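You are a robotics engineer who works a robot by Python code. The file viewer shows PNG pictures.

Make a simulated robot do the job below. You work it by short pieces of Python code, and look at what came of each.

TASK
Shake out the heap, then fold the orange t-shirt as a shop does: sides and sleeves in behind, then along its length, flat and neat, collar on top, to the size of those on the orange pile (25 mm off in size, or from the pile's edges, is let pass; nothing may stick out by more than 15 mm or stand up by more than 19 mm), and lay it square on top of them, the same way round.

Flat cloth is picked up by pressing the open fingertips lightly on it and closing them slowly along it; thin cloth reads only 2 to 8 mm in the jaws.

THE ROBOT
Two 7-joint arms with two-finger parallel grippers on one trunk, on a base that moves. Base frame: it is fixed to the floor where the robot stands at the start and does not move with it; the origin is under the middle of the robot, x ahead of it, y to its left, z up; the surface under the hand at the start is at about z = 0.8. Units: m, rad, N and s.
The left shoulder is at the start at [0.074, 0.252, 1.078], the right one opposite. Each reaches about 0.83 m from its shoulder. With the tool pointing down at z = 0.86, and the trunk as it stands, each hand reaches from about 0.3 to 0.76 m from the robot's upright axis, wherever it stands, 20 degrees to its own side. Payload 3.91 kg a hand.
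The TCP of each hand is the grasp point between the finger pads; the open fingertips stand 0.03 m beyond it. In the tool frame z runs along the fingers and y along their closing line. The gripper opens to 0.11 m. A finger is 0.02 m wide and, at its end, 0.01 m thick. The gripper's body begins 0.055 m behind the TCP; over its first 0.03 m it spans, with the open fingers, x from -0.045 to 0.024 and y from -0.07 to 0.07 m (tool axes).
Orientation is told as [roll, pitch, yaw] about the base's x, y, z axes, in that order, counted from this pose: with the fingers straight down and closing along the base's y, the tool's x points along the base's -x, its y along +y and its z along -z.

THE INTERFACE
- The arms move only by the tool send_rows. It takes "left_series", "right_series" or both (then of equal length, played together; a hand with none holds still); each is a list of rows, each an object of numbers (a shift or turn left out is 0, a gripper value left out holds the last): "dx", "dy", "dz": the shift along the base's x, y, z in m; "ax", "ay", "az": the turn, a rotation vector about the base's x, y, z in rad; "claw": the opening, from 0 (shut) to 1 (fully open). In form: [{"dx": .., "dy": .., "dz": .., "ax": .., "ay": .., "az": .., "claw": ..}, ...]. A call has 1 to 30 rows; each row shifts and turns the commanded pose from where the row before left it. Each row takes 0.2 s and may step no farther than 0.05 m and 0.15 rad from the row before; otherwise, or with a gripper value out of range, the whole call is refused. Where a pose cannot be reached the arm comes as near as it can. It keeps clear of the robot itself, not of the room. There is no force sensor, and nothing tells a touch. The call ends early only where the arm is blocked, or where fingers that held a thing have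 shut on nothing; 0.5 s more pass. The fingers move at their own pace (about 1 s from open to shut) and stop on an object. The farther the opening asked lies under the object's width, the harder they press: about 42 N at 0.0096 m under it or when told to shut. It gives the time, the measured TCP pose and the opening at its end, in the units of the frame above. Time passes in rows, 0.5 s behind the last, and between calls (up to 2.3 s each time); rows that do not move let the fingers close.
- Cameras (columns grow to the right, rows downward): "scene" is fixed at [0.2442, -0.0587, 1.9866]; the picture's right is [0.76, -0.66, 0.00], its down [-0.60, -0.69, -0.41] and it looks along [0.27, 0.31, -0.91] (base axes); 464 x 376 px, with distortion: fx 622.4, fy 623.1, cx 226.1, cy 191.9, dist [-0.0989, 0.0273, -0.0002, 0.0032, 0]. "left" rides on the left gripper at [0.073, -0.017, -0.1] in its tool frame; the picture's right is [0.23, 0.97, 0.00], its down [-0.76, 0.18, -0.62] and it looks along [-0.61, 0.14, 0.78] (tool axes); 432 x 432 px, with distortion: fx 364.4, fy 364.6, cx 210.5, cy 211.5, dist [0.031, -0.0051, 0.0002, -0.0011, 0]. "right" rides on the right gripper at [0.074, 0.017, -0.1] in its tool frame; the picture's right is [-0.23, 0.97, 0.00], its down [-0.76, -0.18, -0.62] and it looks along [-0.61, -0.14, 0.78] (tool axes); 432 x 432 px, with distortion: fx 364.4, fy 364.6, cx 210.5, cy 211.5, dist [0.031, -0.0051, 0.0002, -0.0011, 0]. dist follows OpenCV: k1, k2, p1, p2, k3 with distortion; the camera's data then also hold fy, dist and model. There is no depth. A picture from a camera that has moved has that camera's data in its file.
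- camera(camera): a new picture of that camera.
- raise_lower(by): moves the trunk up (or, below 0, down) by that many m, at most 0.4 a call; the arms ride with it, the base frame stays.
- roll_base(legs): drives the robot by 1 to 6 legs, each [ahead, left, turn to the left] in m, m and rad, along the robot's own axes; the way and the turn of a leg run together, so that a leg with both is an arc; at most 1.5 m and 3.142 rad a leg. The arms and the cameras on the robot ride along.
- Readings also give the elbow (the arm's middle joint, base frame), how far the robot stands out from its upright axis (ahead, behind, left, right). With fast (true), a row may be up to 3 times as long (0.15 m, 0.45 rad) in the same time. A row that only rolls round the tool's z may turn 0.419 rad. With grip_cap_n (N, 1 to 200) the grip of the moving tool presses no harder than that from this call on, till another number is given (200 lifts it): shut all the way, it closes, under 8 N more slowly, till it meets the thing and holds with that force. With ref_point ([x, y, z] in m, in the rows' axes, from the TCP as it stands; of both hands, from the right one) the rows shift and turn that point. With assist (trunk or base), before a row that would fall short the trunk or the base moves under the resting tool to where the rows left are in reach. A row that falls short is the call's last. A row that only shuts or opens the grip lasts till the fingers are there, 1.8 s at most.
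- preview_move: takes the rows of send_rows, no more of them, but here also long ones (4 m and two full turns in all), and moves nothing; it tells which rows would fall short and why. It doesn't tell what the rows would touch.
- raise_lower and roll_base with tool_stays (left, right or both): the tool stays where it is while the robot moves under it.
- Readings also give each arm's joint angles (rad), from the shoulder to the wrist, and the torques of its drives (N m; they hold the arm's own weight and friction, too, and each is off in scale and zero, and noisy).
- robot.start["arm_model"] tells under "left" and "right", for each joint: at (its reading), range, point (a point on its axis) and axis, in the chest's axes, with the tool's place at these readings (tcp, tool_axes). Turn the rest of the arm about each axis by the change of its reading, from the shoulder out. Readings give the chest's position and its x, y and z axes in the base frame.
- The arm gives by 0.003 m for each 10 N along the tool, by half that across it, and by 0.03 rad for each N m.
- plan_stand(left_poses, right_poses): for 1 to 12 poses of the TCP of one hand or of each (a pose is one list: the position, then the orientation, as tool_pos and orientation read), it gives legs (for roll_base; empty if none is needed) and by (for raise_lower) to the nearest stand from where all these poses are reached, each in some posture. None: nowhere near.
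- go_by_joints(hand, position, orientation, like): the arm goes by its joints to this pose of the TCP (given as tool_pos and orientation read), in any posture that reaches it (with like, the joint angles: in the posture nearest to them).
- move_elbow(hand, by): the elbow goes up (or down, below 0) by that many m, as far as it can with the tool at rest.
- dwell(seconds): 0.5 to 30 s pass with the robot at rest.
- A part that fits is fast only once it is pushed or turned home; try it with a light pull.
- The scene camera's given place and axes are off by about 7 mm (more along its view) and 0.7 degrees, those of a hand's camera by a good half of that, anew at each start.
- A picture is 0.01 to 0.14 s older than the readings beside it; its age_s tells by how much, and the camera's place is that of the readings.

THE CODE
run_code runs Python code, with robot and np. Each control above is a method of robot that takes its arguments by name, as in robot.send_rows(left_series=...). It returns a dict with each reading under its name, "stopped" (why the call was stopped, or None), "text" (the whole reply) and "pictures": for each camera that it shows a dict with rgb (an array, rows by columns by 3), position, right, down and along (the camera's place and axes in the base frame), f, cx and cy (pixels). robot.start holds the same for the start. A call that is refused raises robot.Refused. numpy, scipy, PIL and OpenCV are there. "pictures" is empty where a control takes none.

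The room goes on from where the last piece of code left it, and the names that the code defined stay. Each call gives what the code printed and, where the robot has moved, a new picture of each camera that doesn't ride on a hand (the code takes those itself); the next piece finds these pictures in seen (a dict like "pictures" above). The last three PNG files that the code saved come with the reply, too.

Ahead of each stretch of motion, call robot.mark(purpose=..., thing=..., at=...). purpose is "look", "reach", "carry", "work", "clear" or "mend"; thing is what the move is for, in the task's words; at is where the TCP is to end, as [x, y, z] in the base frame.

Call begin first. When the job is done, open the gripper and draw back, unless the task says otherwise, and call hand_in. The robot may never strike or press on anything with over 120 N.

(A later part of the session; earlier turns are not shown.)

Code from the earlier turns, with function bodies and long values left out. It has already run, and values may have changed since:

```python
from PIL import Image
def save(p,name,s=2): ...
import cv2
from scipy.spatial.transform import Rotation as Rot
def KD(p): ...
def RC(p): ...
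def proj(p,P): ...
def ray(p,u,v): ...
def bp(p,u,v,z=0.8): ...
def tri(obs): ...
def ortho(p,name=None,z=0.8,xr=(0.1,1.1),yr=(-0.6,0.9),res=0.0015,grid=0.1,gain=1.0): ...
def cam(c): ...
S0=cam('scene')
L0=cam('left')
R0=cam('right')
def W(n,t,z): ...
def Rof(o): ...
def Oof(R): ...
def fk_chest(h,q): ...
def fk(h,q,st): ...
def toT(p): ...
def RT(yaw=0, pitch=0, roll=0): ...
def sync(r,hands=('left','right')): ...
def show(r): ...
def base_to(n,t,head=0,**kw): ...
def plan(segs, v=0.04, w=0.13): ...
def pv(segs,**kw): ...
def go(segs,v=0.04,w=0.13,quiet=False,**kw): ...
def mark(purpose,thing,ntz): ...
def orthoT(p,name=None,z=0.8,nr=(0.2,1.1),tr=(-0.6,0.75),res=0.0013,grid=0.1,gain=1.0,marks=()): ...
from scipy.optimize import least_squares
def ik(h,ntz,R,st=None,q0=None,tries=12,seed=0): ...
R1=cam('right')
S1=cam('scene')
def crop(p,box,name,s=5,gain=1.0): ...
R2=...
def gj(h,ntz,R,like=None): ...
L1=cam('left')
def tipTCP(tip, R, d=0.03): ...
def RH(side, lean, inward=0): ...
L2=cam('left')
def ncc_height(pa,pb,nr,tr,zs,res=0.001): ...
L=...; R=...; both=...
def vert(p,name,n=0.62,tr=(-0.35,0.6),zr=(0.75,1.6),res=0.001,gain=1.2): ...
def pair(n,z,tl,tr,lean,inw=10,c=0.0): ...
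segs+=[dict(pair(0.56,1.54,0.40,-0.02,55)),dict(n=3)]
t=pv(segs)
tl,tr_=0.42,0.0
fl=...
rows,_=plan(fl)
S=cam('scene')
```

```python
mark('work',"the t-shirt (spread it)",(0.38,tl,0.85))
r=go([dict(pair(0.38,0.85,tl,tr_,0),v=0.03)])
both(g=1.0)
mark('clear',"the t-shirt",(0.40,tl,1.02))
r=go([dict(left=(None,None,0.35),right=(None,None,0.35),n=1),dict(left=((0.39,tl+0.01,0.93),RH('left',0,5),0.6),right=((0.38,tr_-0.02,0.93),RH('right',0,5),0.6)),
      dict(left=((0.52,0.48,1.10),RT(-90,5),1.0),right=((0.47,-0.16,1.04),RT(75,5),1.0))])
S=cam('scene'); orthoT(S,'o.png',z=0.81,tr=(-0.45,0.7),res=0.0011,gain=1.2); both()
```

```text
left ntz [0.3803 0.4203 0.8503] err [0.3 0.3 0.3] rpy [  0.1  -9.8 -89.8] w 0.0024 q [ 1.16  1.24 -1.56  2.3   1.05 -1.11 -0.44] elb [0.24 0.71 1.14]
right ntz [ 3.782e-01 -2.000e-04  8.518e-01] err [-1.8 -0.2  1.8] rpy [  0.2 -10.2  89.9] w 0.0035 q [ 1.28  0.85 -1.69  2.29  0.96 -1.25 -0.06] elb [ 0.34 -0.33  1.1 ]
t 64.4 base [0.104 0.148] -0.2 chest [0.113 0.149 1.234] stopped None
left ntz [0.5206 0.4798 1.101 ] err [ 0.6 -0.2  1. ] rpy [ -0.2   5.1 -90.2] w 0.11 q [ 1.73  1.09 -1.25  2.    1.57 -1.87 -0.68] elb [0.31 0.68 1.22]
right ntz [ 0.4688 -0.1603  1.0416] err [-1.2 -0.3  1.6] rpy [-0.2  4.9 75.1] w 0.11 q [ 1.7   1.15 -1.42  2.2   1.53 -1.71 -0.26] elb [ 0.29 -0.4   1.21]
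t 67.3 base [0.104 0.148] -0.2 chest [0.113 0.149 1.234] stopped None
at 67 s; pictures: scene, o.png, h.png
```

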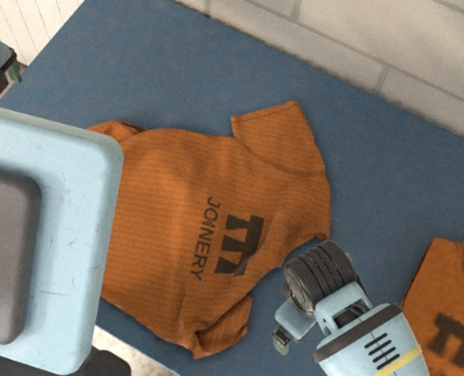

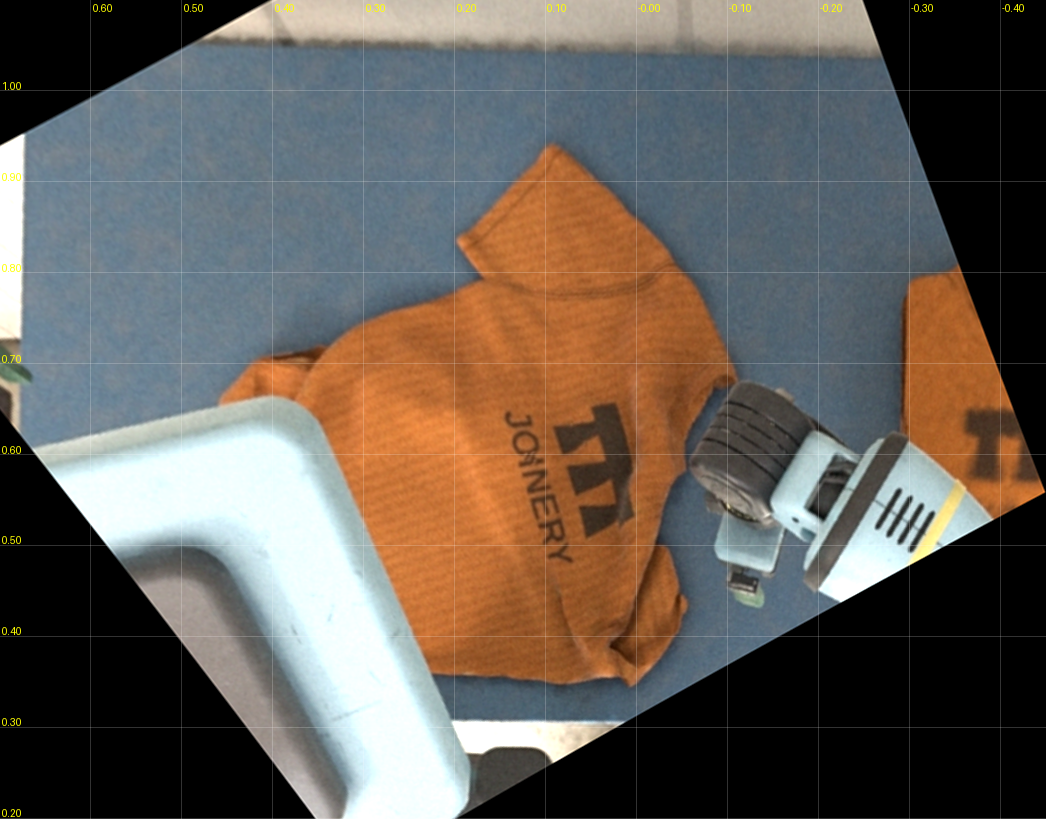

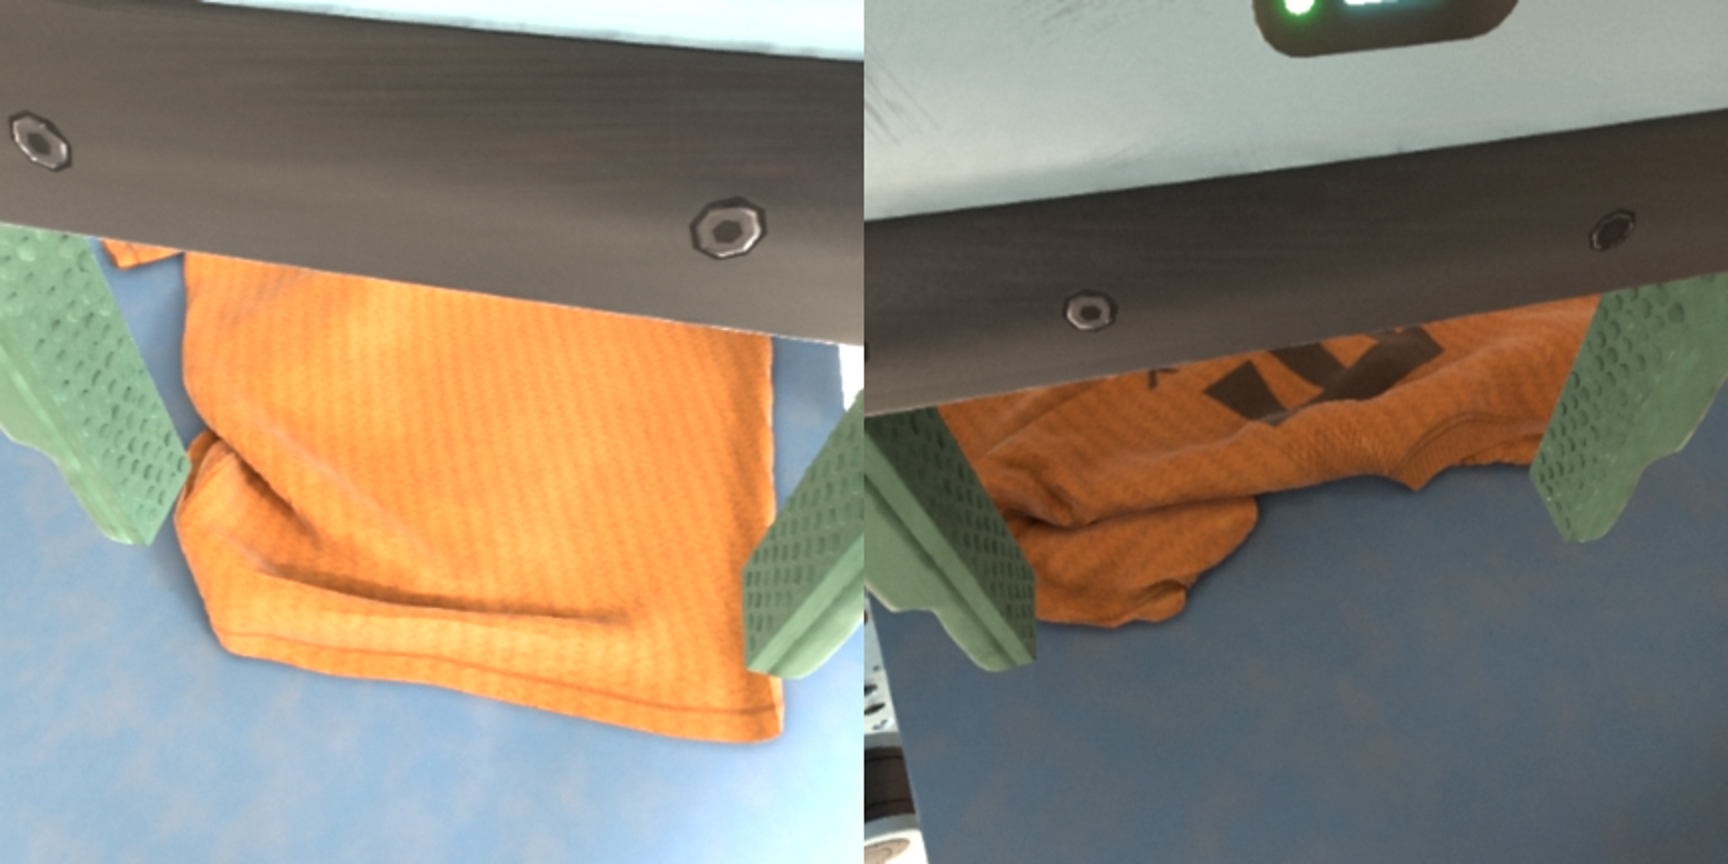

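```python
def rotcrop(p,box,name,s=4,gain=1.4):
    a=p['rgb'][::-1,::-1][box[1]:box[3],box[0]:box[2]]; a=np.clip(a*gain,0,255).astype(np.uint8)
    Image.fromarray(a).resize((a.shape[1]*s,a.shape[0]*s),Image.BICUBIC).save(name)
rotcrop(R,(20,140,380,340),'r.png',s=4,gain=1.7)
orthoT(R,'o2.png',z=0.81,nr=(0.3,0.8),tr=(-0.2,0.2),res=0.0005,gain=1.6,grid=0.05)
orthoT(S,'o.png',z=0.81,nr=(0.3,0.8),tr=(-0.2,0.2),res=0.0005,gain=1.3,grid=0.05)
R5,L6,S3=R,L,S
```

```text
at 67 s; pictures: r.png, o2.png, o.png
```

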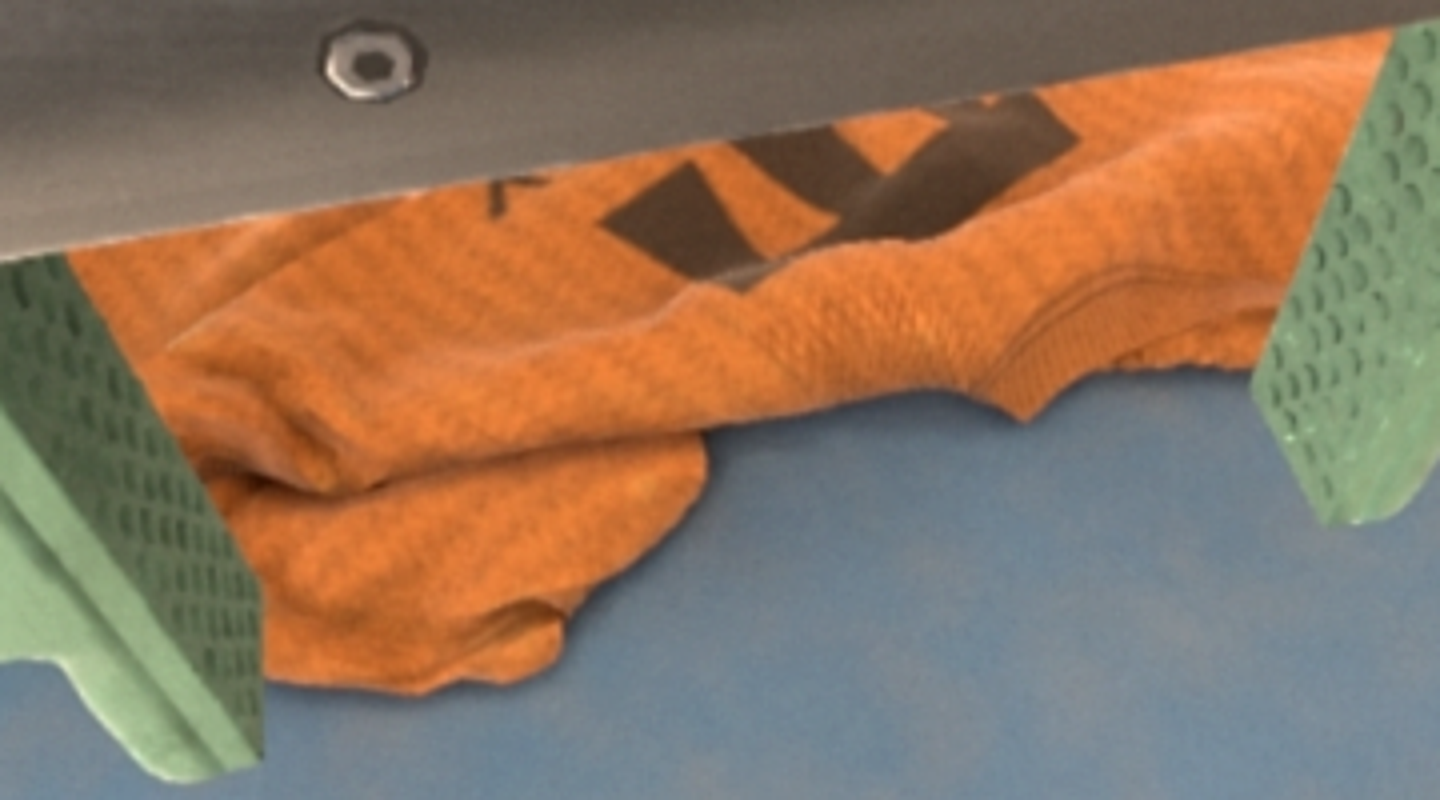

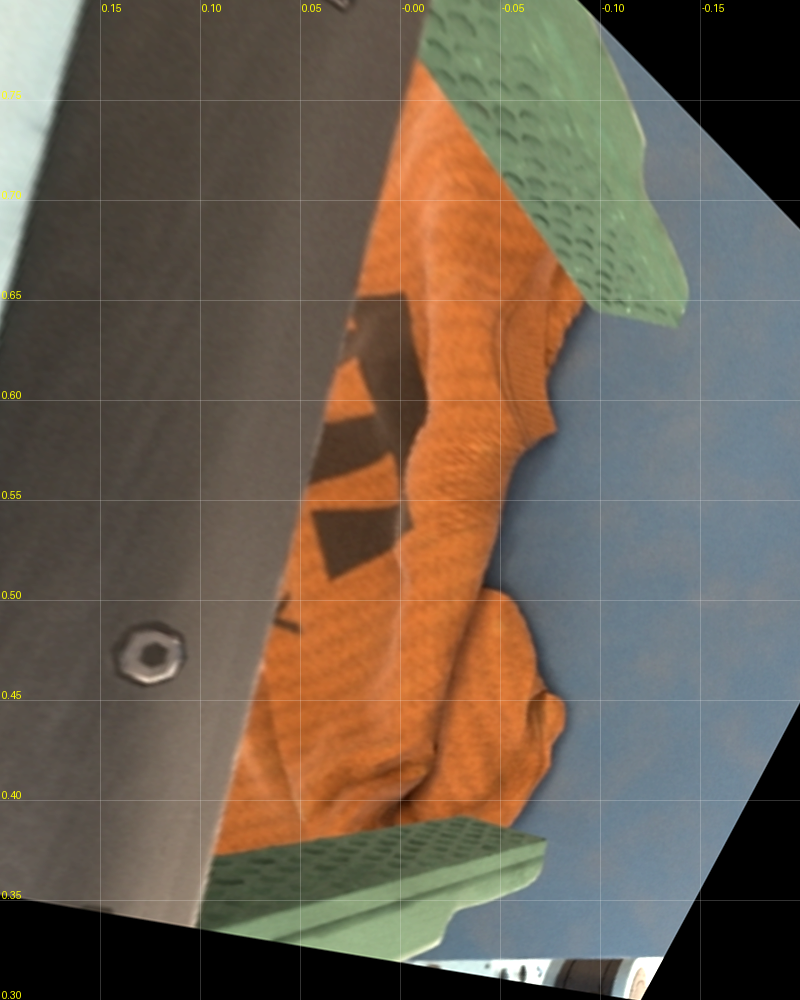

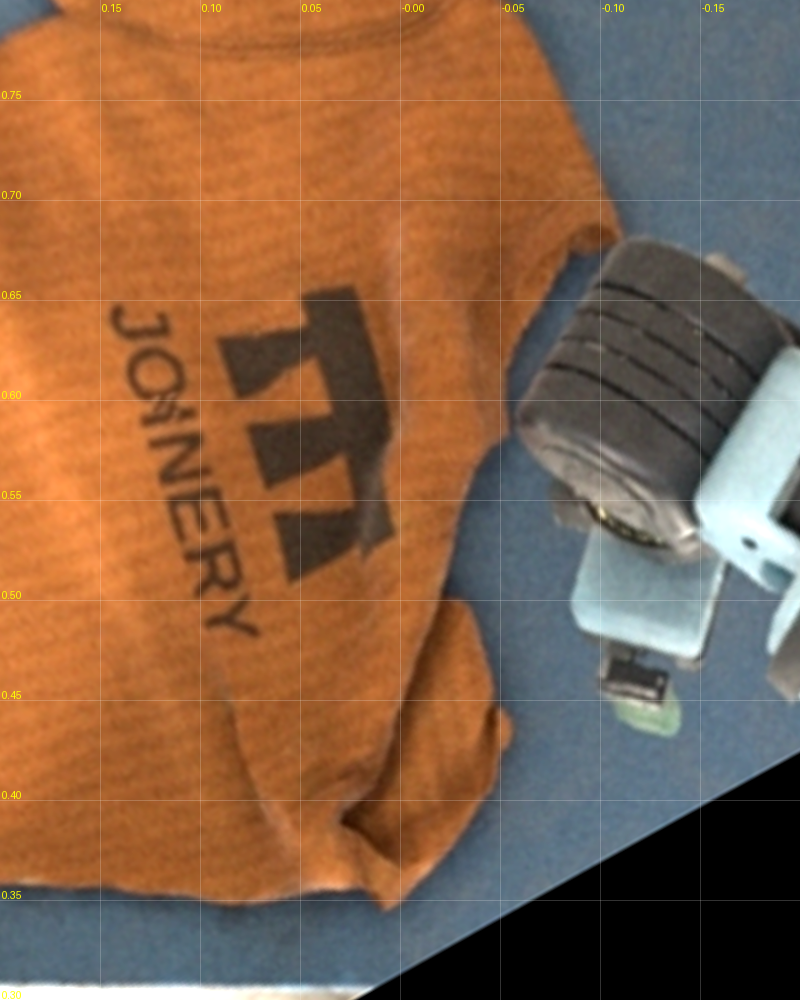

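```python
def tex(p,nr,tr,res=0.002,z=0.80):
    a=orthoT(p,z=z,nr=nr,tr=tr,res=res/2).astype(np.float32)
    m=(a.sum(2)>60)&(a[...,2]>a[...,0]*1.05)&(a[...,2]>a[...,1]*1.04)&(a.sum(2)<600)
    m=cv2.morphologyEx(m.astype(np.uint8),cv2.MORPH_OPEN,np.ones((7,7))); m=cv2.erode(m,np.ones((17,17))).astype(np.float32)
    g=np.log((a[...,0]+1)/(a[...,2]+1))
    f=cv2.GaussianBlur(g*m,(0,0),3)/(cv2.GaussianBlur(m,(0,0),3)+1e-6)-cv2.GaussianBlur(g*m,(0,0),16)/(cv2.GaussianBlur(m,(0,0),16)+1e-6)
    return (f*m)[::2,::2],m[::2,::2]
def matches(pa,pb,nr=(0.3,1.05),tr=(-0.7,0.7),res=0.002,P=22,Sx=16,thr=0.6):
    fa,ma=tex(pa,nr,tr,res); fb,mb=tex(pb,nr,tr,res); out=[]
    for i in range(P+Sx,fa.shape[0]-P-Sx,14):
        for j in range(P+Sx,fa.shape[1]-P-Sx,14):
            if ma[i-P:i+P,j-P:j+P].mean()<0.85 or mb[i-P:i+P,j-P:j+P].mean()<0.85: continue
            c=cv2.matchTemplate(fb[i-P-Sx:i+P+Sx,j-P-Sx:j+P+Sx],fa[i-P:i+P,j-P:j+P],cv2.TM_CCOEFF_NORMED)
            k=np.unravel_index(c.argmax(),c.shape)
            if c.max()<thr or min(k)==0 or max(k)==2*Sx: continue
            di=k[0]-Sx+0.5*(c[k[0]-1,k[1]]-c[k[0]+1,k[1]])/(c[k[0]-1,k[1]]-2*c[k]+c[k[0]+1,k[1]])
            dj=k[1]-Sx+0.5*(c[k[0],k[1]-1]-c[k[0],k[1]+1])/(c[k[0],k[1]-1]-2*c[k]+c[k[0],k[1]+1])
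            A=W(nr[1]-i*res,tr[1]-j*res,0.8); B=W(nr[1]-(i+di)*res,tr[1]-(j+dj)*res,0.8)
            out.append((proj(pa,A),proj(pb,B),toT(B-A)[:2],c.max()))
    return out
def avg(c,n=6):
    ps=[cam(c) for i in range(n)]; p=dict(ps[-1]); p['rgb']=np.mean([q['rgb'] for q in ps],0).round().astype(np.uint8); return p
a=cam('scene');b=cam('scene'); print(np.abs(a['rgb'].astype(int)-b['rgb']).mean())
S3=avg('scene')
IM=dict(S1=('scene',S1),S0=('scene',S0),S3=('scene',S3),R0=('right',R0),R1=('right',R1),R2=('right',R2),R5=('right',R5),L0=('left',L0),L1=('left',L1),L2=('left',L2),L6=('left',L6))
MT={}
ks=list(IM)
for i,x in enumerate(ks):
    for y in ks[i+1:]:
        if IM[x][0]=='scene' and IM[y][0]=='scene': continue
        m=matches(IM[x][1],IM[y][1],thr=0.5)
        if len(m): MT[(x,y)]=m; print(x,y,len(m),(np.median([k[2] for k in m],0)*1000).round(1),(np.std([k[2] for k in m],0)*1000).round(1),np.mean([k[3] for k in m]).round(2))
```

```text
2.3556932471264367
S1 L0 101 [  5.9 -18.8] [2.8 3.1] 0.9
S1 L1 1 [  6.4 -13.1] [0. 0.] 0.9
S1 L6 4 [  2.8 -13. ] [0.8 0.4] 0.89
S0 L0 106 [  5.5 -18.6] [2.8 3.2] 0.93
S0 L1 1 [  6.5 -13. ] [0. 0.] 0.9
S0 L6 1 [  4.9 -11.8] [0. 0.] 0.75
S3 L0 9 [  5.3 -12.5] [0.5 0.8] 0.93
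S3 L6 2 [  2.6 -12.5] [0.5 0.3] 0.91
R0 R2 3 [ 3.8 -2.9] [0.2 0.1] 0.94
L0 L1 1 [0.6 9.5] [0. 0.] 0.81
at 67 s; pictures: none, as the robot has not moved
```

```python
def tex(p,nr,tr,res=0.002,z=0.80):
    a=orthoT(p,z=z,nr=nr,tr=tr,res=res/2).astype(np.float32); a=cv2.GaussianBlur(a,(0,0),1.0)
    m=(a.sum(2)>60)&(a[...,2]>a[...,0]*1.02)&(a[...,2]>a[...,1]*1.02)&(a.sum(2)<620)
    m=cv2.morphologyEx(m.astype(np.uint8),cv2.MORPH_OPEN,np.ones((7,7))); m=cv2.erode(m,np.ones((11,11))).astype(np.float32)
    g=np.log((a[...,0]+1)/(a[...,2]+1))
    f=cv2.GaussianBlur(g*m,(0,0),3)/(cv2.GaussianBlur(m,(0,0),3)+1e-6)-cv2.GaussianBlur(g*m,(0,0),14)/(cv2.GaussianBlur(m,(0,0),14)+1e-6)
    return (f*m)[::2,::2],m[::2,::2]
TX={k:tex(v[1],(0.25,1.1),(-0.75,0.75)) for k,v in IM.items()}
def matches(x,y,nr=(0.25,1.1),tr=(-0.75,0.75),res=0.002,P=15,Sx=15,thr=0.7,step=10):
    pa,pb=IM[x][1],IM[y][1]; fa,ma=TX[x]; fb,mb=TX[y]; out=[]
    for i in range(P+Sx,fa.shape[0]-P-Sx,step):
        for j in range(P+Sx,fa.shape[1]-P-Sx,step):
            if ma[i-P:i+P,j-P:j+P].mean()<0.9 or mb[i-P:i+P,j-P:j+P].mean()<0.6: continue
            c=cv2.matchTemplate(fb[i-P-Sx:i+P+Sx,j-P-Sx:j+P+Sx],fa[i-P:i+P,j-P:j+P],cv2.TM_CCOEFF_NORMED)
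            k=np.unravel_index(c.argmax(),c.shape)
            if c.max()<thr or min(k)==0 or max(k)==2*Sx: continue
            di=k[0]-Sx+0.5*(c[k[0]-1,k[1]]-c[k[0]+1,k[1]])/(c[k[0]-1,k[1]]-2*c[k]+c[k[0]+1,k[1]])
            dj=k[1]-Sx+0.5*(c[k[0],k[1]-1]-c[k[0],k[1]+1])/(c[k[0],k[1]-1]-2*c[k]+c[k[0],k[1]+1])
            A=W(nr[1]-i*res,tr[1]-j*res,0.8); B=W(nr[1]-(i+di)*res,tr[1]-(j+dj)*res,0.8)
            out.append((proj(pa,A),proj(pb,B),toT(B-A)[:2],c.max()))
    return out
MT={}
for i,x in enumerate(ks):
    for y in ks[i+1:]:
        if IM[x][0]=='scene' and IM[y][0]=='scene': continue
        m=matches(y,x,thr=0.75)
        if len(m)>1: MT[(y,x)]=m; print(y,x,len(m),(np.median([k[2] for k in m],0)*1000).round(1),(np.std([k[2] for k in m],0)*1000).round(1),np.mean([k[3] for k in m]).round(2))
# predicted fingertip corners in the hand pictures
def tool_of(p,h):
    # tool pose from the told camera pose
    pos={'left':[0.073,-0.017,-0.1],'right':[0.074,0.017,-0.1]}[h]
    s=robot.start; Rt=Rof(s[h+'_orientation']); p0={'left':L0,'right':R0}[h]
    Rc=RC(p0)@Rt; pc=Rt.T@(np.array(p0['position'])-np.array(s[h+'_tool_pos']))
    R=RC(p).T@Rc; return np.array(p['position'])-R@pc,R
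ims=[]
for p,h in [(L0,'left'),(R1,'right')]:
    P,Rr=tool_of(p,h); im=cv2.resize(p['rgb'],None,fx=3,fy=3,interpolation=cv2.INTER_CUBIC).copy()
    for x in [-0.01,0.01]:
        for y in [-0.055,0.055]:
            u=proj(p,P+Rr@np.array([x,y,0.03])); print(h,x,y,u.round(1)); cv2.circle(im,(int(u[0]*3+1),int(u[1]*3+1)),4,(255,0,0),1)
    ims.append(im[200:750])
Image.fromarray(np.vstack(ims)).save('f.png')
```

```text
R0 S1 22 [-8.2 14.5] [0.7 2.9] 0.88
R1 S1 40 [-4.6 20.3] [2.4 1.8] 0.93
R2 S1 17 [-12.5  15.1] [0.9 1.9] 0.89
R5 S1 5 [-9.4 23.4] [0.8 1.6] 0.82
L0 S1 236 [-5.4 18.5] [3.  3.5] 0.95
L1 S1 30 [-6.2 13.7] [4.2 3.8] 0.89
L6 S1 17 [-2.9 13. ] [1.3 0.4] 0.92
R0 S0 5 [-7.7 11.2] [0.2 0.5] 0.88
R1 S0 37 [-4.5 19.6] [2.3 1.6] 0.92
R2 S0 9 [-11.8  12.7] [0.2 0.9] 0.92
L0 S0 253 [-5.  18.1] [3.2 3.5] 0.95
L1 S0 21 [-7.  13.1] [4.1 1.1] 0.9
L6 S0 7 [-4.2 11.9] [0.8 0.7] 0.9
R0 S3 3 [-7.7 18.2] [0.2 0.3] 0.83
R1 S3 22 [-3.5 18.8] [1.3 0.8] 0.95
R5 S3 5 [-7.7 24.3] [0.6 0.5] 0.9
L0 S3 38 [-5.  12.4] [1.  1.3] 0.95
L6 S3 17 [-2.6 12.8] [1.3 0.6] 0.93
R1 R0 10 [ 0.4 11.1] [0.5 0.8] 0.93
R2 R0 25 [-4.2  2.9] [0.4 0.2] 0.95
R5 R0 8 [-0.6  6.3] [0.6 0.8] 0.88
L1 R0 7 [0.8 0.7] [0.9 1.3] 0.84
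L2 R0 5 [-4.7 10.1] [2.7 4.4] 0.84
R2 R1 14 [-4.4 -8.3] [0.4 0.4] 0.94
L2 R5 2 [ 0.7 -5.1] [0.4 0.9] 0.82
L1 L0 10 [-0.3 -9.6] [0.1 0.3] 0.9
left -0.01 -0.055 [ 71.8 151.9]
left -0.01 0.055 [324.8 201.3]
left 0.01 -0.055 [ 71.5 105.2]
left 0.01 0.055 [345.1 163.6]
right -0.01 -0.055 [ 95.5 202.4]
right -0.01 0.055 [349.9 152.4]
right 0.01 -0.055 [ 74.9 164.5]
right 0.01 0.055 [350.4 105.6]
at 67 s; pictures: f.png
```

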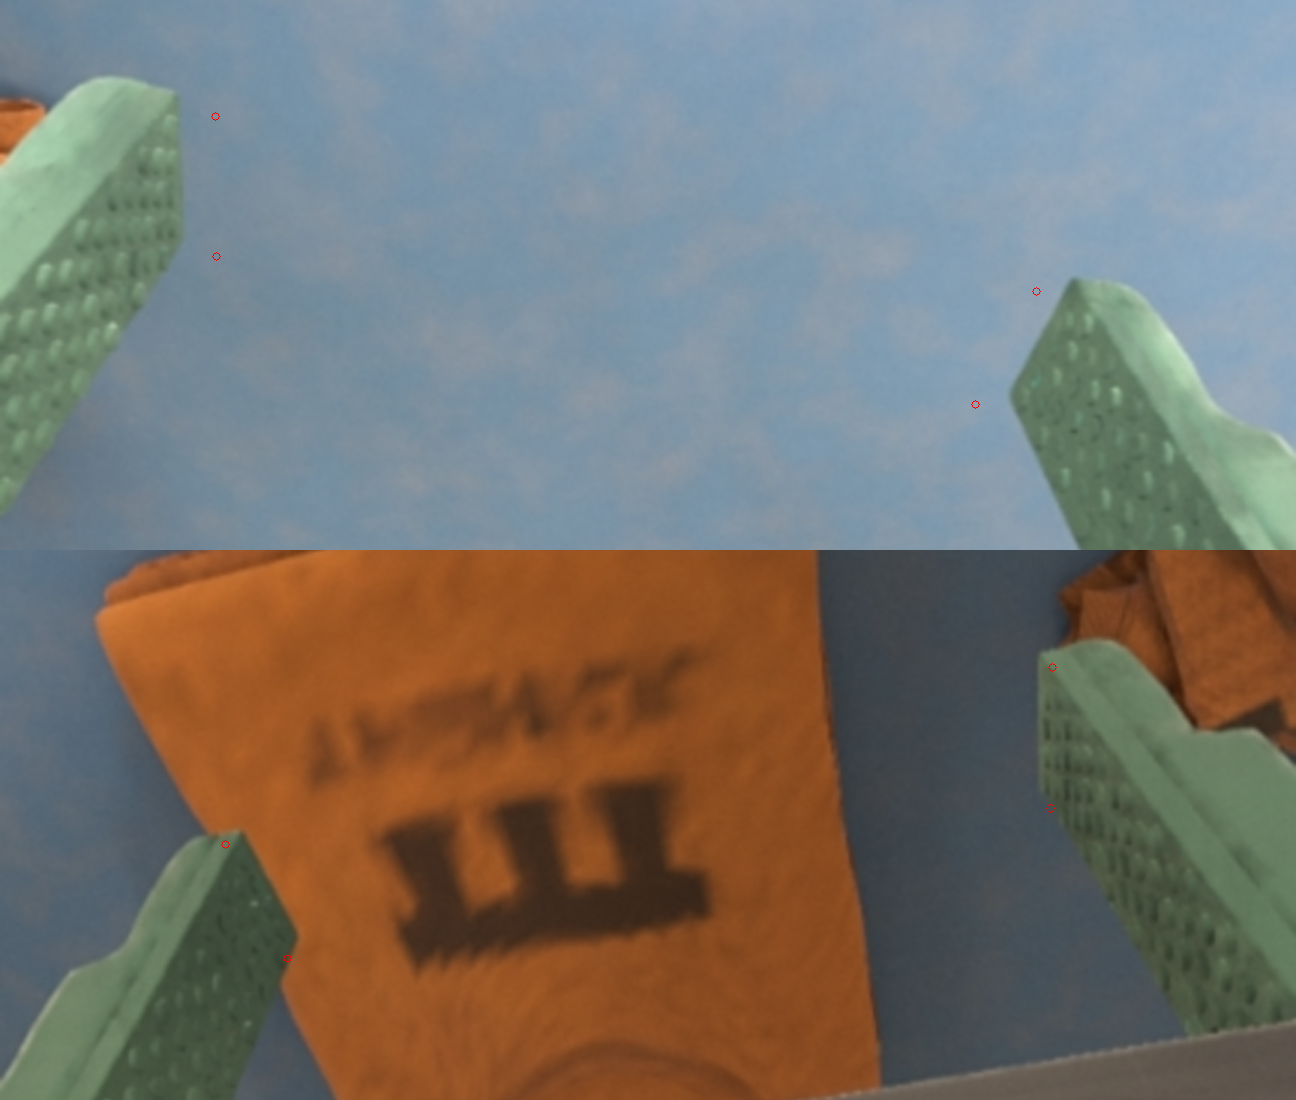

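```python
FT={'left':(L0,[((0.01,-0.055),(58,97)),((-0.01,-0.055),(60.7,146.3)),((0.01,0.055),(358,159)),((-0.01,0.055),(336.3,198))]),
    'right':(R1,[((0.01,-0.055),(80,159.7)),((-0.01,-0.055),(99,195.3)),((0.01,0.055),(346.3,100.3)),((-0.01,0.055),(346,146.3))])}
def corr(p,x,w=None):
    q=dict(p); C=RC(p); q['position']=np.array(p['position'])+C.T@x[:3]+(0 if w is None else w[:3])
    C2=Rot.from_rotvec(x[3:6]).as_matrix()@C
    if w is not None: C2=C2@Rot.from_rotvec(w[3:]).as_matrix().T
    q['right'],q['down'],q['along']=C2; return q
def bpn(p,uv,z=0.8):
    K,D=KD(p); n=cv2.undistortPoints(np.asarray(uv,float).reshape(-1,1,2),K,D)[:,0]
    d=np.c_[n,np.ones(len(n))]@RC(p); o=np.array(p['position']); return o+d*((z-o[2])/d[:,2])[:,None]
CI={'scene':0,'left':1,'right':2}; hk=[k for k in ks if IM[k][0]!='scene']
MM={}
for k,m in MT.items():
    d=np.array([a[2] for a in m]); ok=np.linalg.norm(d-np.median(d,0),axis=1)<0.010
    if k[0]=='L2': continue
    MM[k]=(np.array([a[0] for a in m])[ok],np.array([a[1] for a in m])[ok])
def resid(x):
    X=x[:18].reshape(3,6); Wp=x[18:].reshape(-1,6)
    P={k:corr(IM[k][1],X[CI[IM[k][0]]],Wp[hk.index(k)] if k in hk else None) for k in ks}; out=[]
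    for (a,b),(ua,ub) in MM.items():
        out.append(((bpn(P[a],ua)-bpn(P[b],ub))[:,:2]/0.001/max(1,np.sqrt(len(ua)/10))).ravel())
    for h,(p,l) in FT.items():
        Pt,Rt=tool_of(p,h); q=corr(p,X[CI[h]])
        for (xx,yy),uv in l: out.append((proj(q,Pt+Rt@np.array([xx,yy,0.03]))-uv)/1.5)
    out.append(X[0]/[.006,.006,.012,.012,.012,.012]); out+= [X[i]/[.004,.004,.008,.007,.007,.007] for i in (1,2)]
    out.append((Wp/[.002,.002,.002,.003,.003,.003]).ravel())
    return np.concatenate(out)
s=least_squares(resid,np.zeros(18+6*len(hk)),loss='soft_l1',x_scale=0.005)
CAL=s.x[:18].reshape(3,6); print((CAL[:,:3]*1000).round(1),np.degrees(CAL[:,3:]).round(2),np.sqrt(np.mean(s.fun**2)))
for k,w in zip(hk,s.x[18:].reshape(-1,6)): print(k,(toT(w[:3])*1000).round(1),np.degrees(w[3:]).round(2))
def cam(c): return corr(robot.camera(camera=c)['pictures'][c],CAL[CI[c]])
S3c=corr(S3,CAL[0]); R5c=corr(R5,CAL[2]); R1c=corr(R1,CAL[2]); R0c=corr(R0,CAL[2]); R2c=corr(R2,CAL[2]); S1c=corr(S1,CAL[0])
X,e=tri([(R0c,100,249),(R1c,268,40),(R2c,325/3,712/3)]); print('pile top corner',toT(X),e)
orthoT(S3c,'o.png',z=0.805,tr=(-0.45,0.7),res=0.0011,gain=1.2)
```

```text
[[ 8.4  1.1  0.1]
 [-0.5 -0.8 12.1]
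 [ 0.3  1.3 -5.3]] [[ 0.04 -0.48  1.19]
 [ 0.3   0.05 -0.42]
 [ 0.69  0.22 -0.33]] 0.27429165014767676
R0 [-0.2 -0.3  0.4] [-0.12 -0.02  0.04]
R1 [-0.   1.3  0.6] [ 0.08 -0.01  0.03]
R2 [0.3 0.7 1.1] [ 0.04 -0.07 -0.06]
R5 [ 1.5 -1.4 -0.3] [-0.03 -0.05 -0.1 ]
L0 [-0.8 -0.9 -1.3] [-0.03  0.08  0.14]
L1 [-0.1  1.3 -0.5] [ 0.   -0.13 -0.23]
L2 [-0.  0. -0.] [ 0. -0. -0.]
L6 [-0.4 -0.2 -0.1] [-0.01  0.03 -0.01]
pile top corner [ 0.47365068 -0.30858703  0.8512993 ] [array([0.3, 0.9]), array([-0.3, -1.8]), array([ 1. , -0.2])]
at 67 s; pictures: o.png
```

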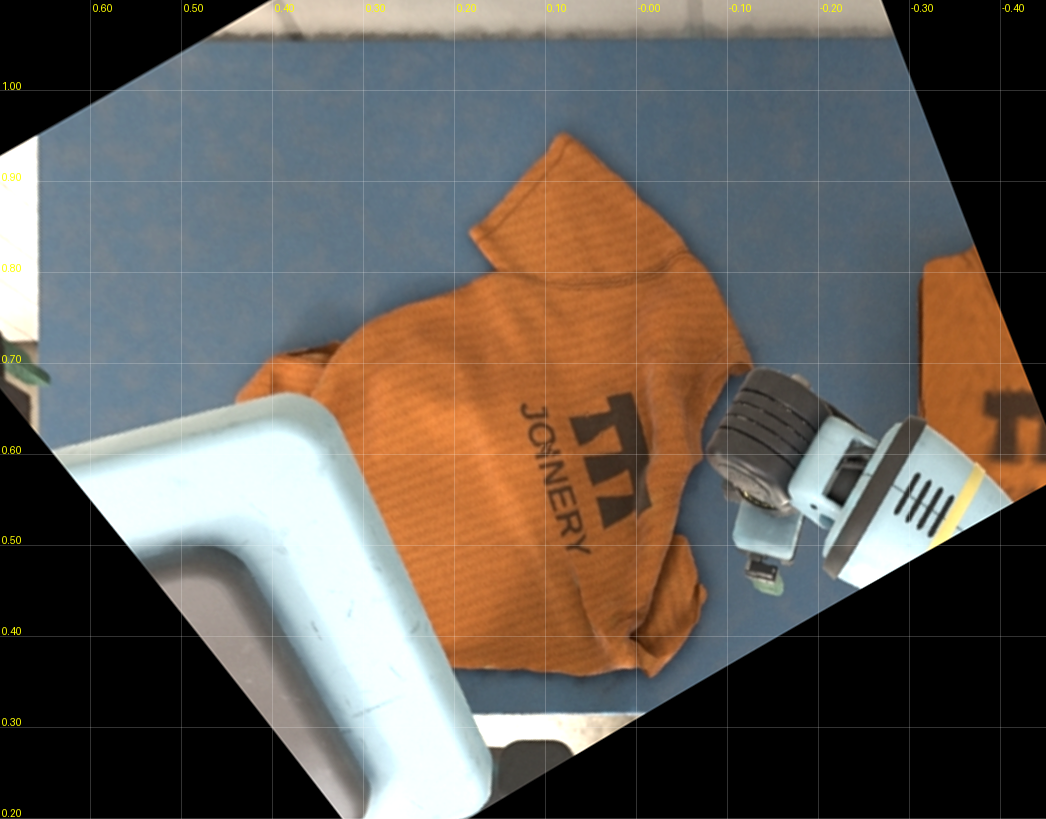

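```python
def pinch(h,ntz,R,w0=0.055,hover=0.05,approach=True,nclose=5):
    c=w0/0.11; segs=[]
    if approach: segs.append({h:((ntz[0],ntz[1],ntz[2]+hover),R,c)})
    segs+=[{h:((ntz[0],ntz[1],ntz[2]+0.012),R,c)},{h:(ntz,R,c),'n':2},{h:(None,None,(c,0.0)),'n':nclose}]
    return segs
mark('reach',"the t-shirt's sleeve",(0.465,-0.055,0.829))
r=go(pinch('right',(0.465,-0.055,0.829),RT(75,0)))
R=cam('right'); rotcrop(R,(60,100,380,432),'r.png',s=3,gain=1.5)
if r['right_width']>0.0015:
    mark('work',"the t-shirt's sleeve",(0.37,-0.21,0.89))
    r=go([dict(right=((0.45,-0.09,0.88),None,0.0)),dict(right=((0.37,-0.21,0.89),RT(60,0),0.0))],v=0.03)
S=cam('scene'); orthoT(S,'o.png',z=0.805,tr=(-0.45,0.7),res=0.0011,gain=1.2); both()
```

```text
left ntz [0.52   0.4801 1.1005] err [-0.   0.1  0.5] rpy [ -0.1   5.2 -90.2] w 0.11 q [ 1.75  1.09 -1.29  2.    1.57 -1.85 -0.68] elb [0.31 0.68 1.22]
right ntz [ 0.4638 -0.0546  0.8314] err [-1.2  0.4  2.4] rpy [ 0.   0.  74.8] w 0.0048 q [ 1.35  0.82 -1.66  2.    1.07 -1.32 -0.04] elb [ 0.35 -0.33  1.11]
t 71.9 base [0.104 0.148] -0.2 chest [0.112 0.149 1.234] stopped None
left ntz [0.5198 0.4801 1.1006] err [-0.2  0.1  0.6] rpy [ -0.1   5.2 -90.1] w 0.11 q [ 1.75  1.09 -1.29  2.    1.57 -1.85 -0.68] elb [0.31 0.68 1.22]
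right ntz [ 0.3686 -0.2101  0.8909] err [-1.4 -0.1  0.9] rpy [-0.1  0.1 60. ] w 0.0048 q [ 1.31  1.46 -1.61  2.36  1.12 -1.24 -0.07] elb [ 0.19 -0.43  1.2 ]
t 74.0 base [0.104 0.148] -0.2 chest [0.112 0.149 1.234] stopped None
at 74 s; pictures: scene, r.png, o.png, h.png
```

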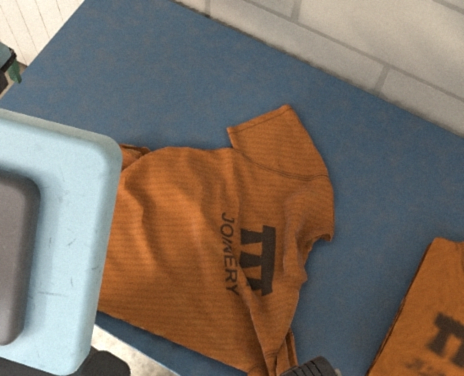

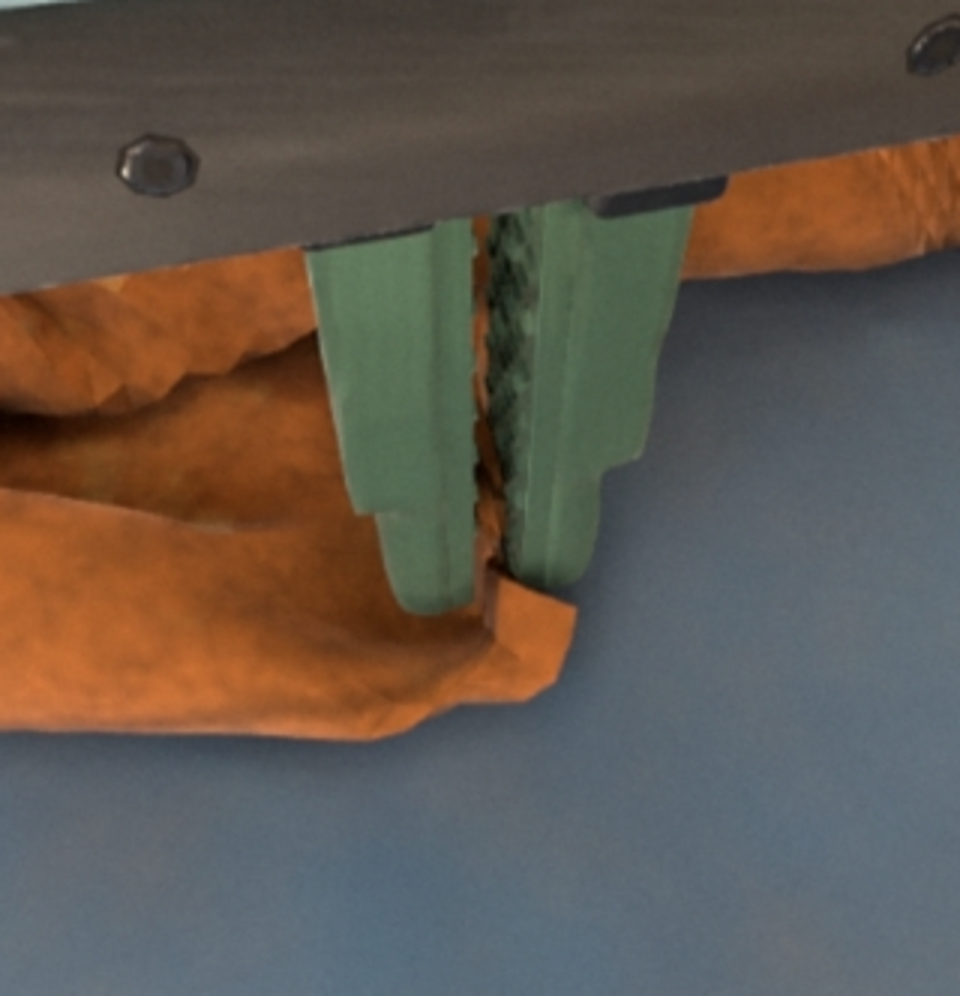

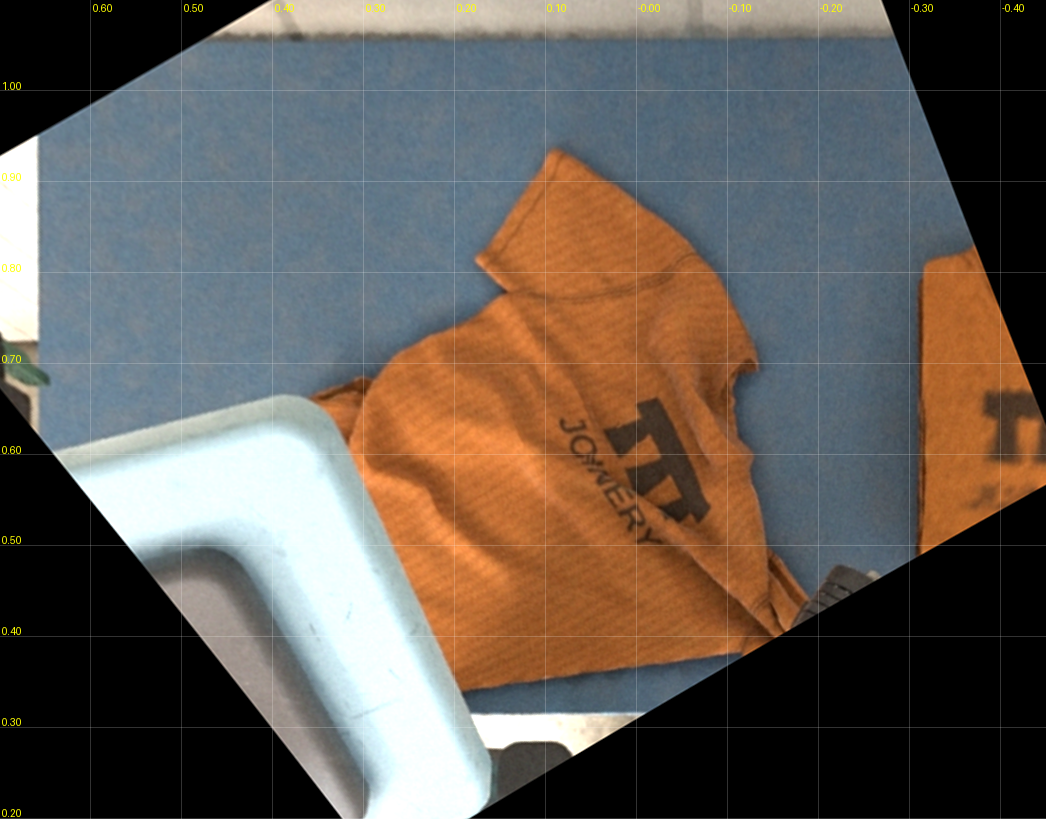

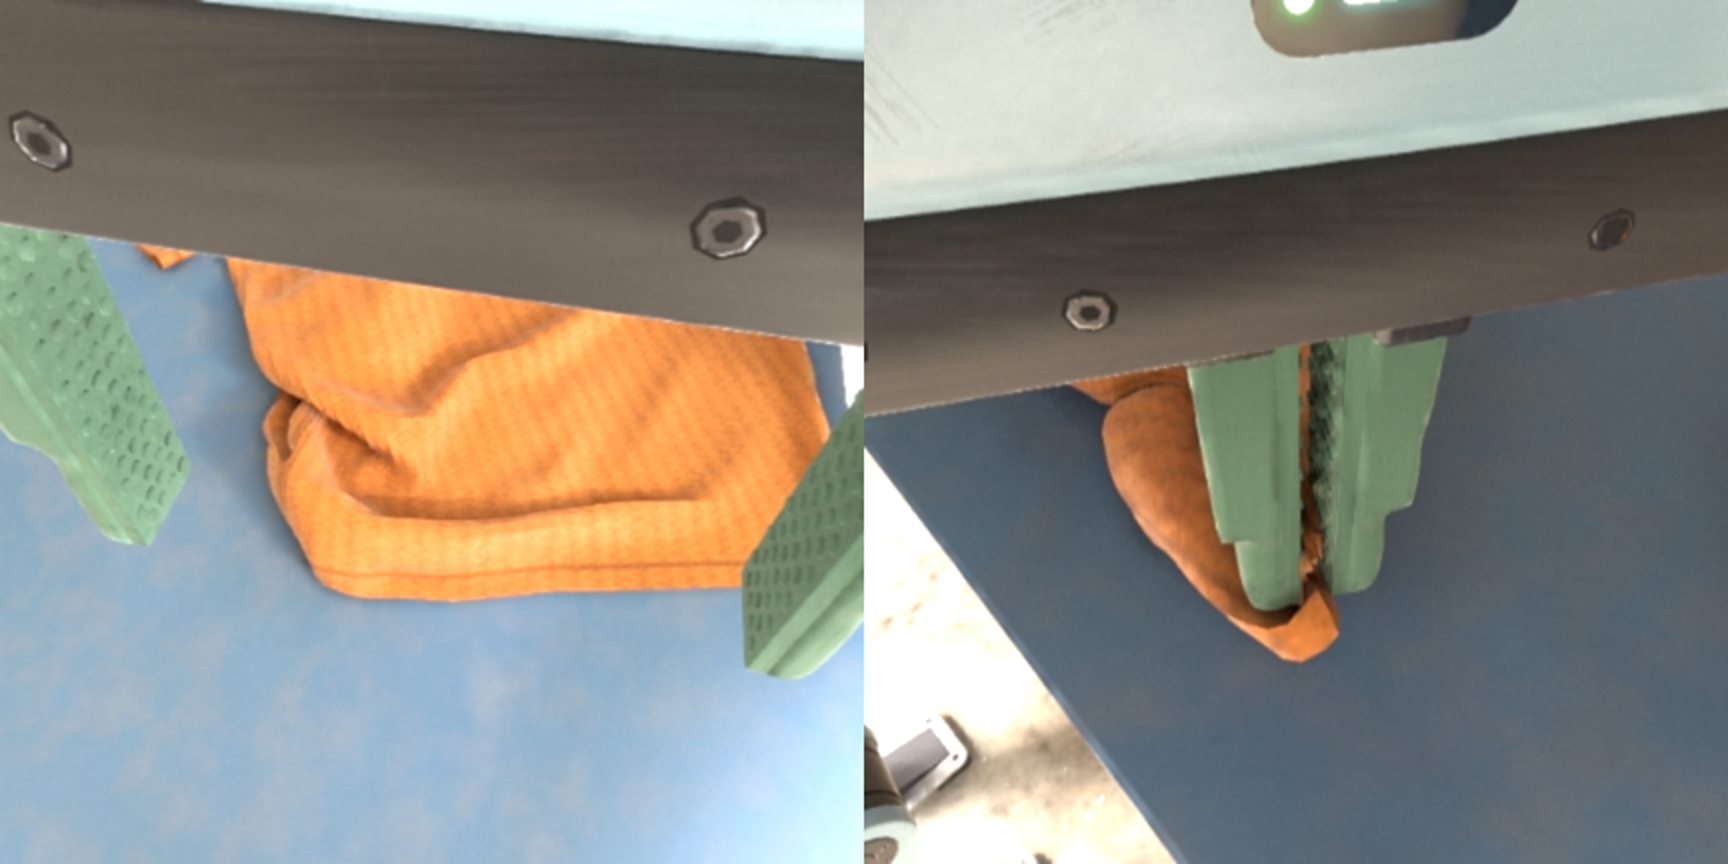

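```python
segs=[dict(right=((0.39,-0.20,0.98),RT(70,0),0.0)),dict(right=((0.42,-0.15,1.06),RT(75,0),0.0))]
mark('work',"the t-shirt's shoulder",(0.42,-0.15,1.06))
r=go(segs,v=0.04)
S=cam('scene'); save(S,'s.png'); both()
```

```text
left ntz [0.5202 0.48   1.1004] err [0.2 0.  0.4] rpy [ -0.1   5.2 -90.2] w 0.11 q [ 1.75  1.09 -1.29  2.    1.57 -1.85 -0.68] elb [0.31 0.68 1.22]
right ntz [ 0.4187 -0.1498  1.0625] err [-1.3  0.2  2.5] rpy [-0.2  0.  74.7] w 0.0048 q [ 1.71  1.26 -1.35  2.39  1.62 -1.67 -0.18] elb [ 0.26 -0.41  1.22]
t 76.2 base [0.104 0.148] -0.2 chest [0.112 0.149 1.234] stopped None
at 77 s; pictures: scene, s.png, h.png
```

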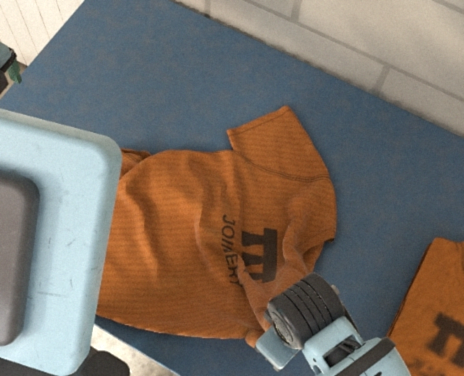

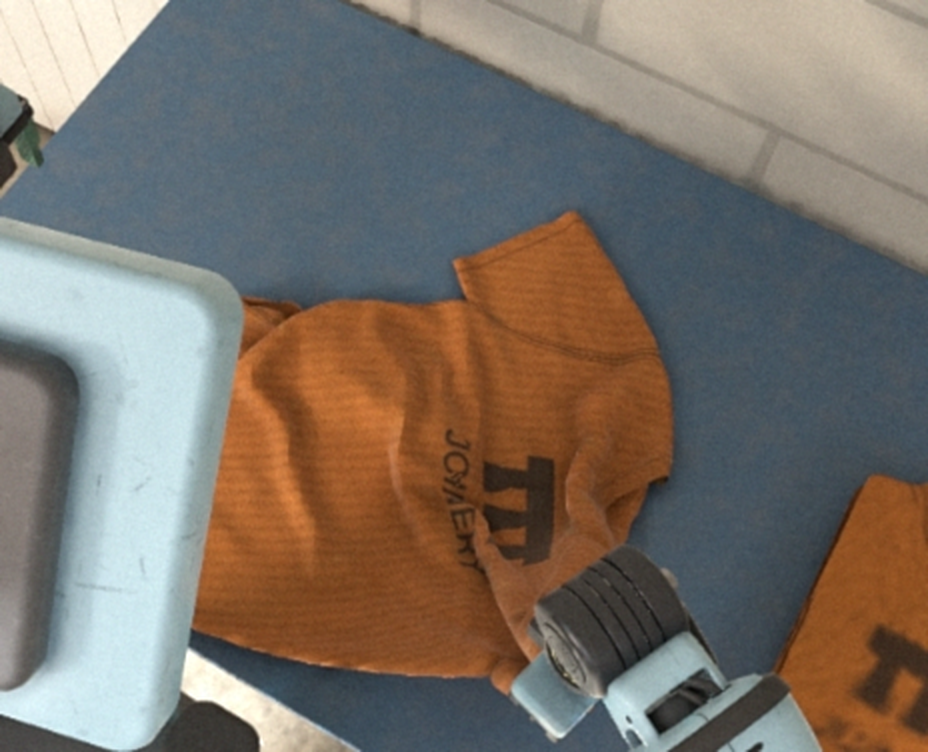

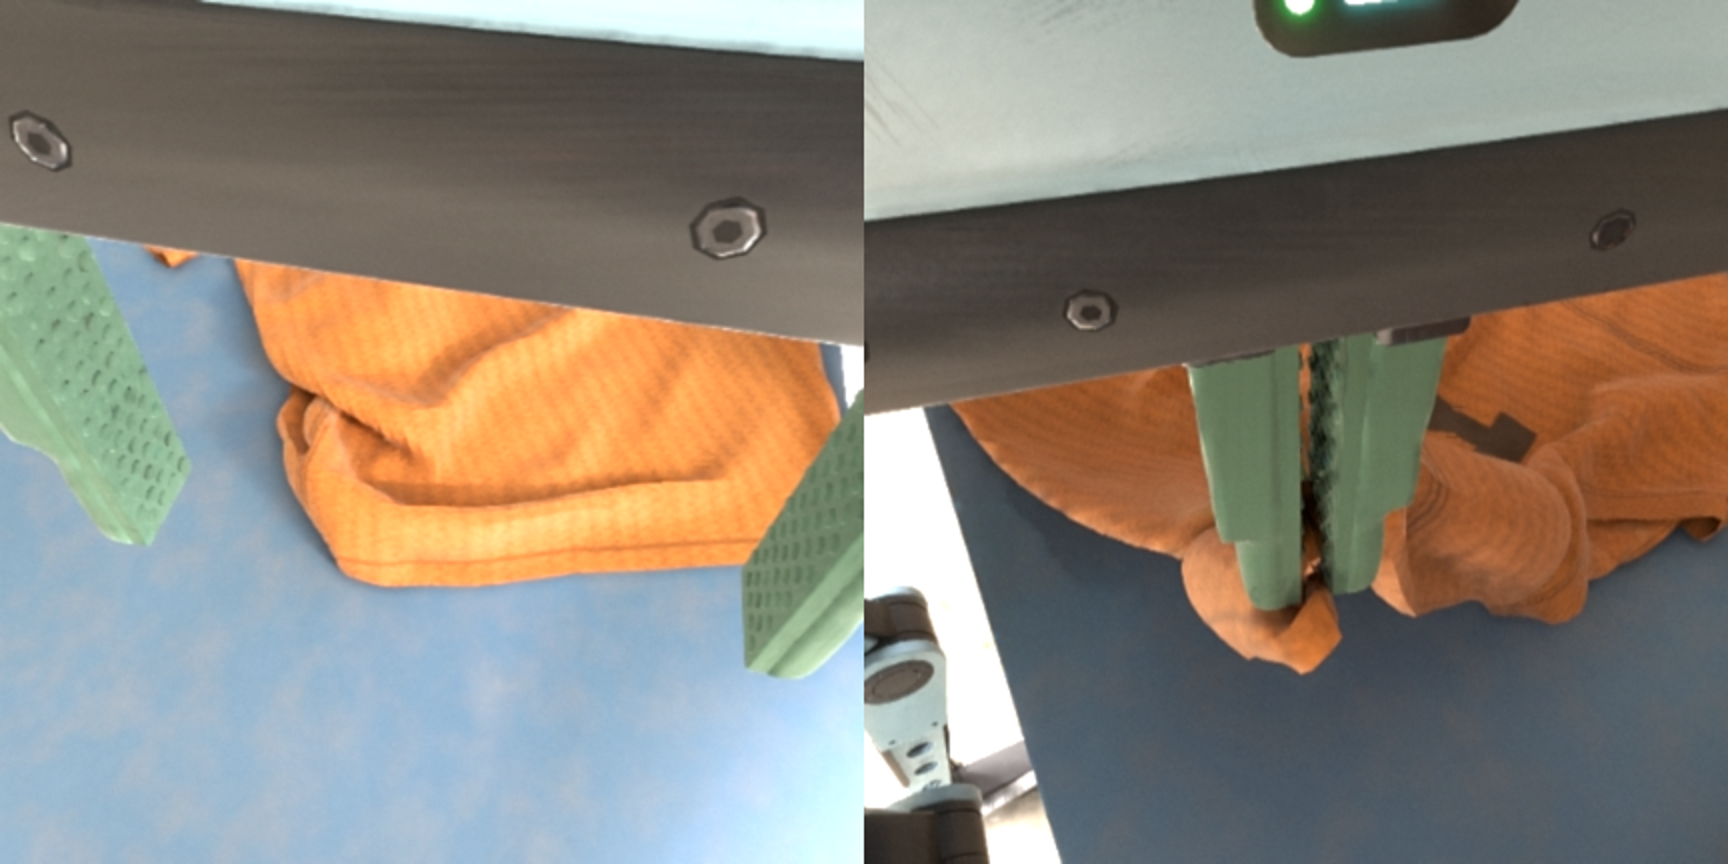

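```python
segs=[dict(right=((0.40,-0.04,0.99),RT(80,0),0.0)),dict(right=((0.37,0.03,0.90),RT(80,0),0.0)),dict(right=((0.35,0.04,0.86),RT(80,0),0.0))]
t=pv(segs)
if 'short' not in t:
    mark('work',"the t-shirt's sleeve",(0.35,0.04,0.86))
    r=go(segs,v=0.035)
    S=cam('scene'); save(S,'s.png')
    mark('clear',"the t-shirt's sleeve",(0.45,-0.2,1.03))
    r=go([dict(right=(None,None,0.4),n=1),dict(right=((0.355,0.02,0.94),None,0.6)),dict(right=((0.45,-0.2,1.03),RT(75,5),1.0))])
    S=cam('scene'); orthoT(S,'o.png',z=0.805,tr=(-0.45,0.7),res=0.0011,gain=1.2); R=cam('right'); rotcrop(R,(0,120,432,400),'r.png',s=3,gain=1.7)
```

```text
9 rows: every row is in reach
left ntz [0.5202 0.4798 1.1012] err [ 0.2 -0.2  1.2] rpy [  0.    5.2 -90.2] w 0.11 q [ 1.76  1.09 -1.29  2.    1.57 -1.86 -0.67] elb [0.31 0.68 1.22]
right ntz [0.3496 0.0404 0.8615] err [-0.4  0.4  1.5] rpy [-0.1 -0.1 79.8] w 0.0048 q [ 1.32  0.59 -1.75  2.31  0.95 -1.53  0.37] elb [ 0.38 -0.27  1.08]
t 79.5 base [0.104 0.148] -0.2 chest [0.113 0.149 1.234] stopped None
left ntz [0.5201 0.4799 1.1002] err [ 0.1 -0.1  0.2] rpy [ -0.1   5.2 -90.2] w 0.11 q [ 1.76  1.09 -1.29  2.    1.57 -1.86 -0.67] elb [0.31 0.68 1.22]
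right ntz [ 0.4485 -0.2005  1.032 ] err [-1.5 -0.5  2. ] rpy [-0.1  5.  75. ] w 0.11 q [ 1.67  1.3  -1.41  2.25  1.51 -1.68 -0.36] elb [ 0.25 -0.42  1.21]
t 82.6 base [0.104 0.148] -0.2 chest [0.113 0.149 1.233] stopped None
at 83 s; pictures: scene, s.png, o.png, r.png
```

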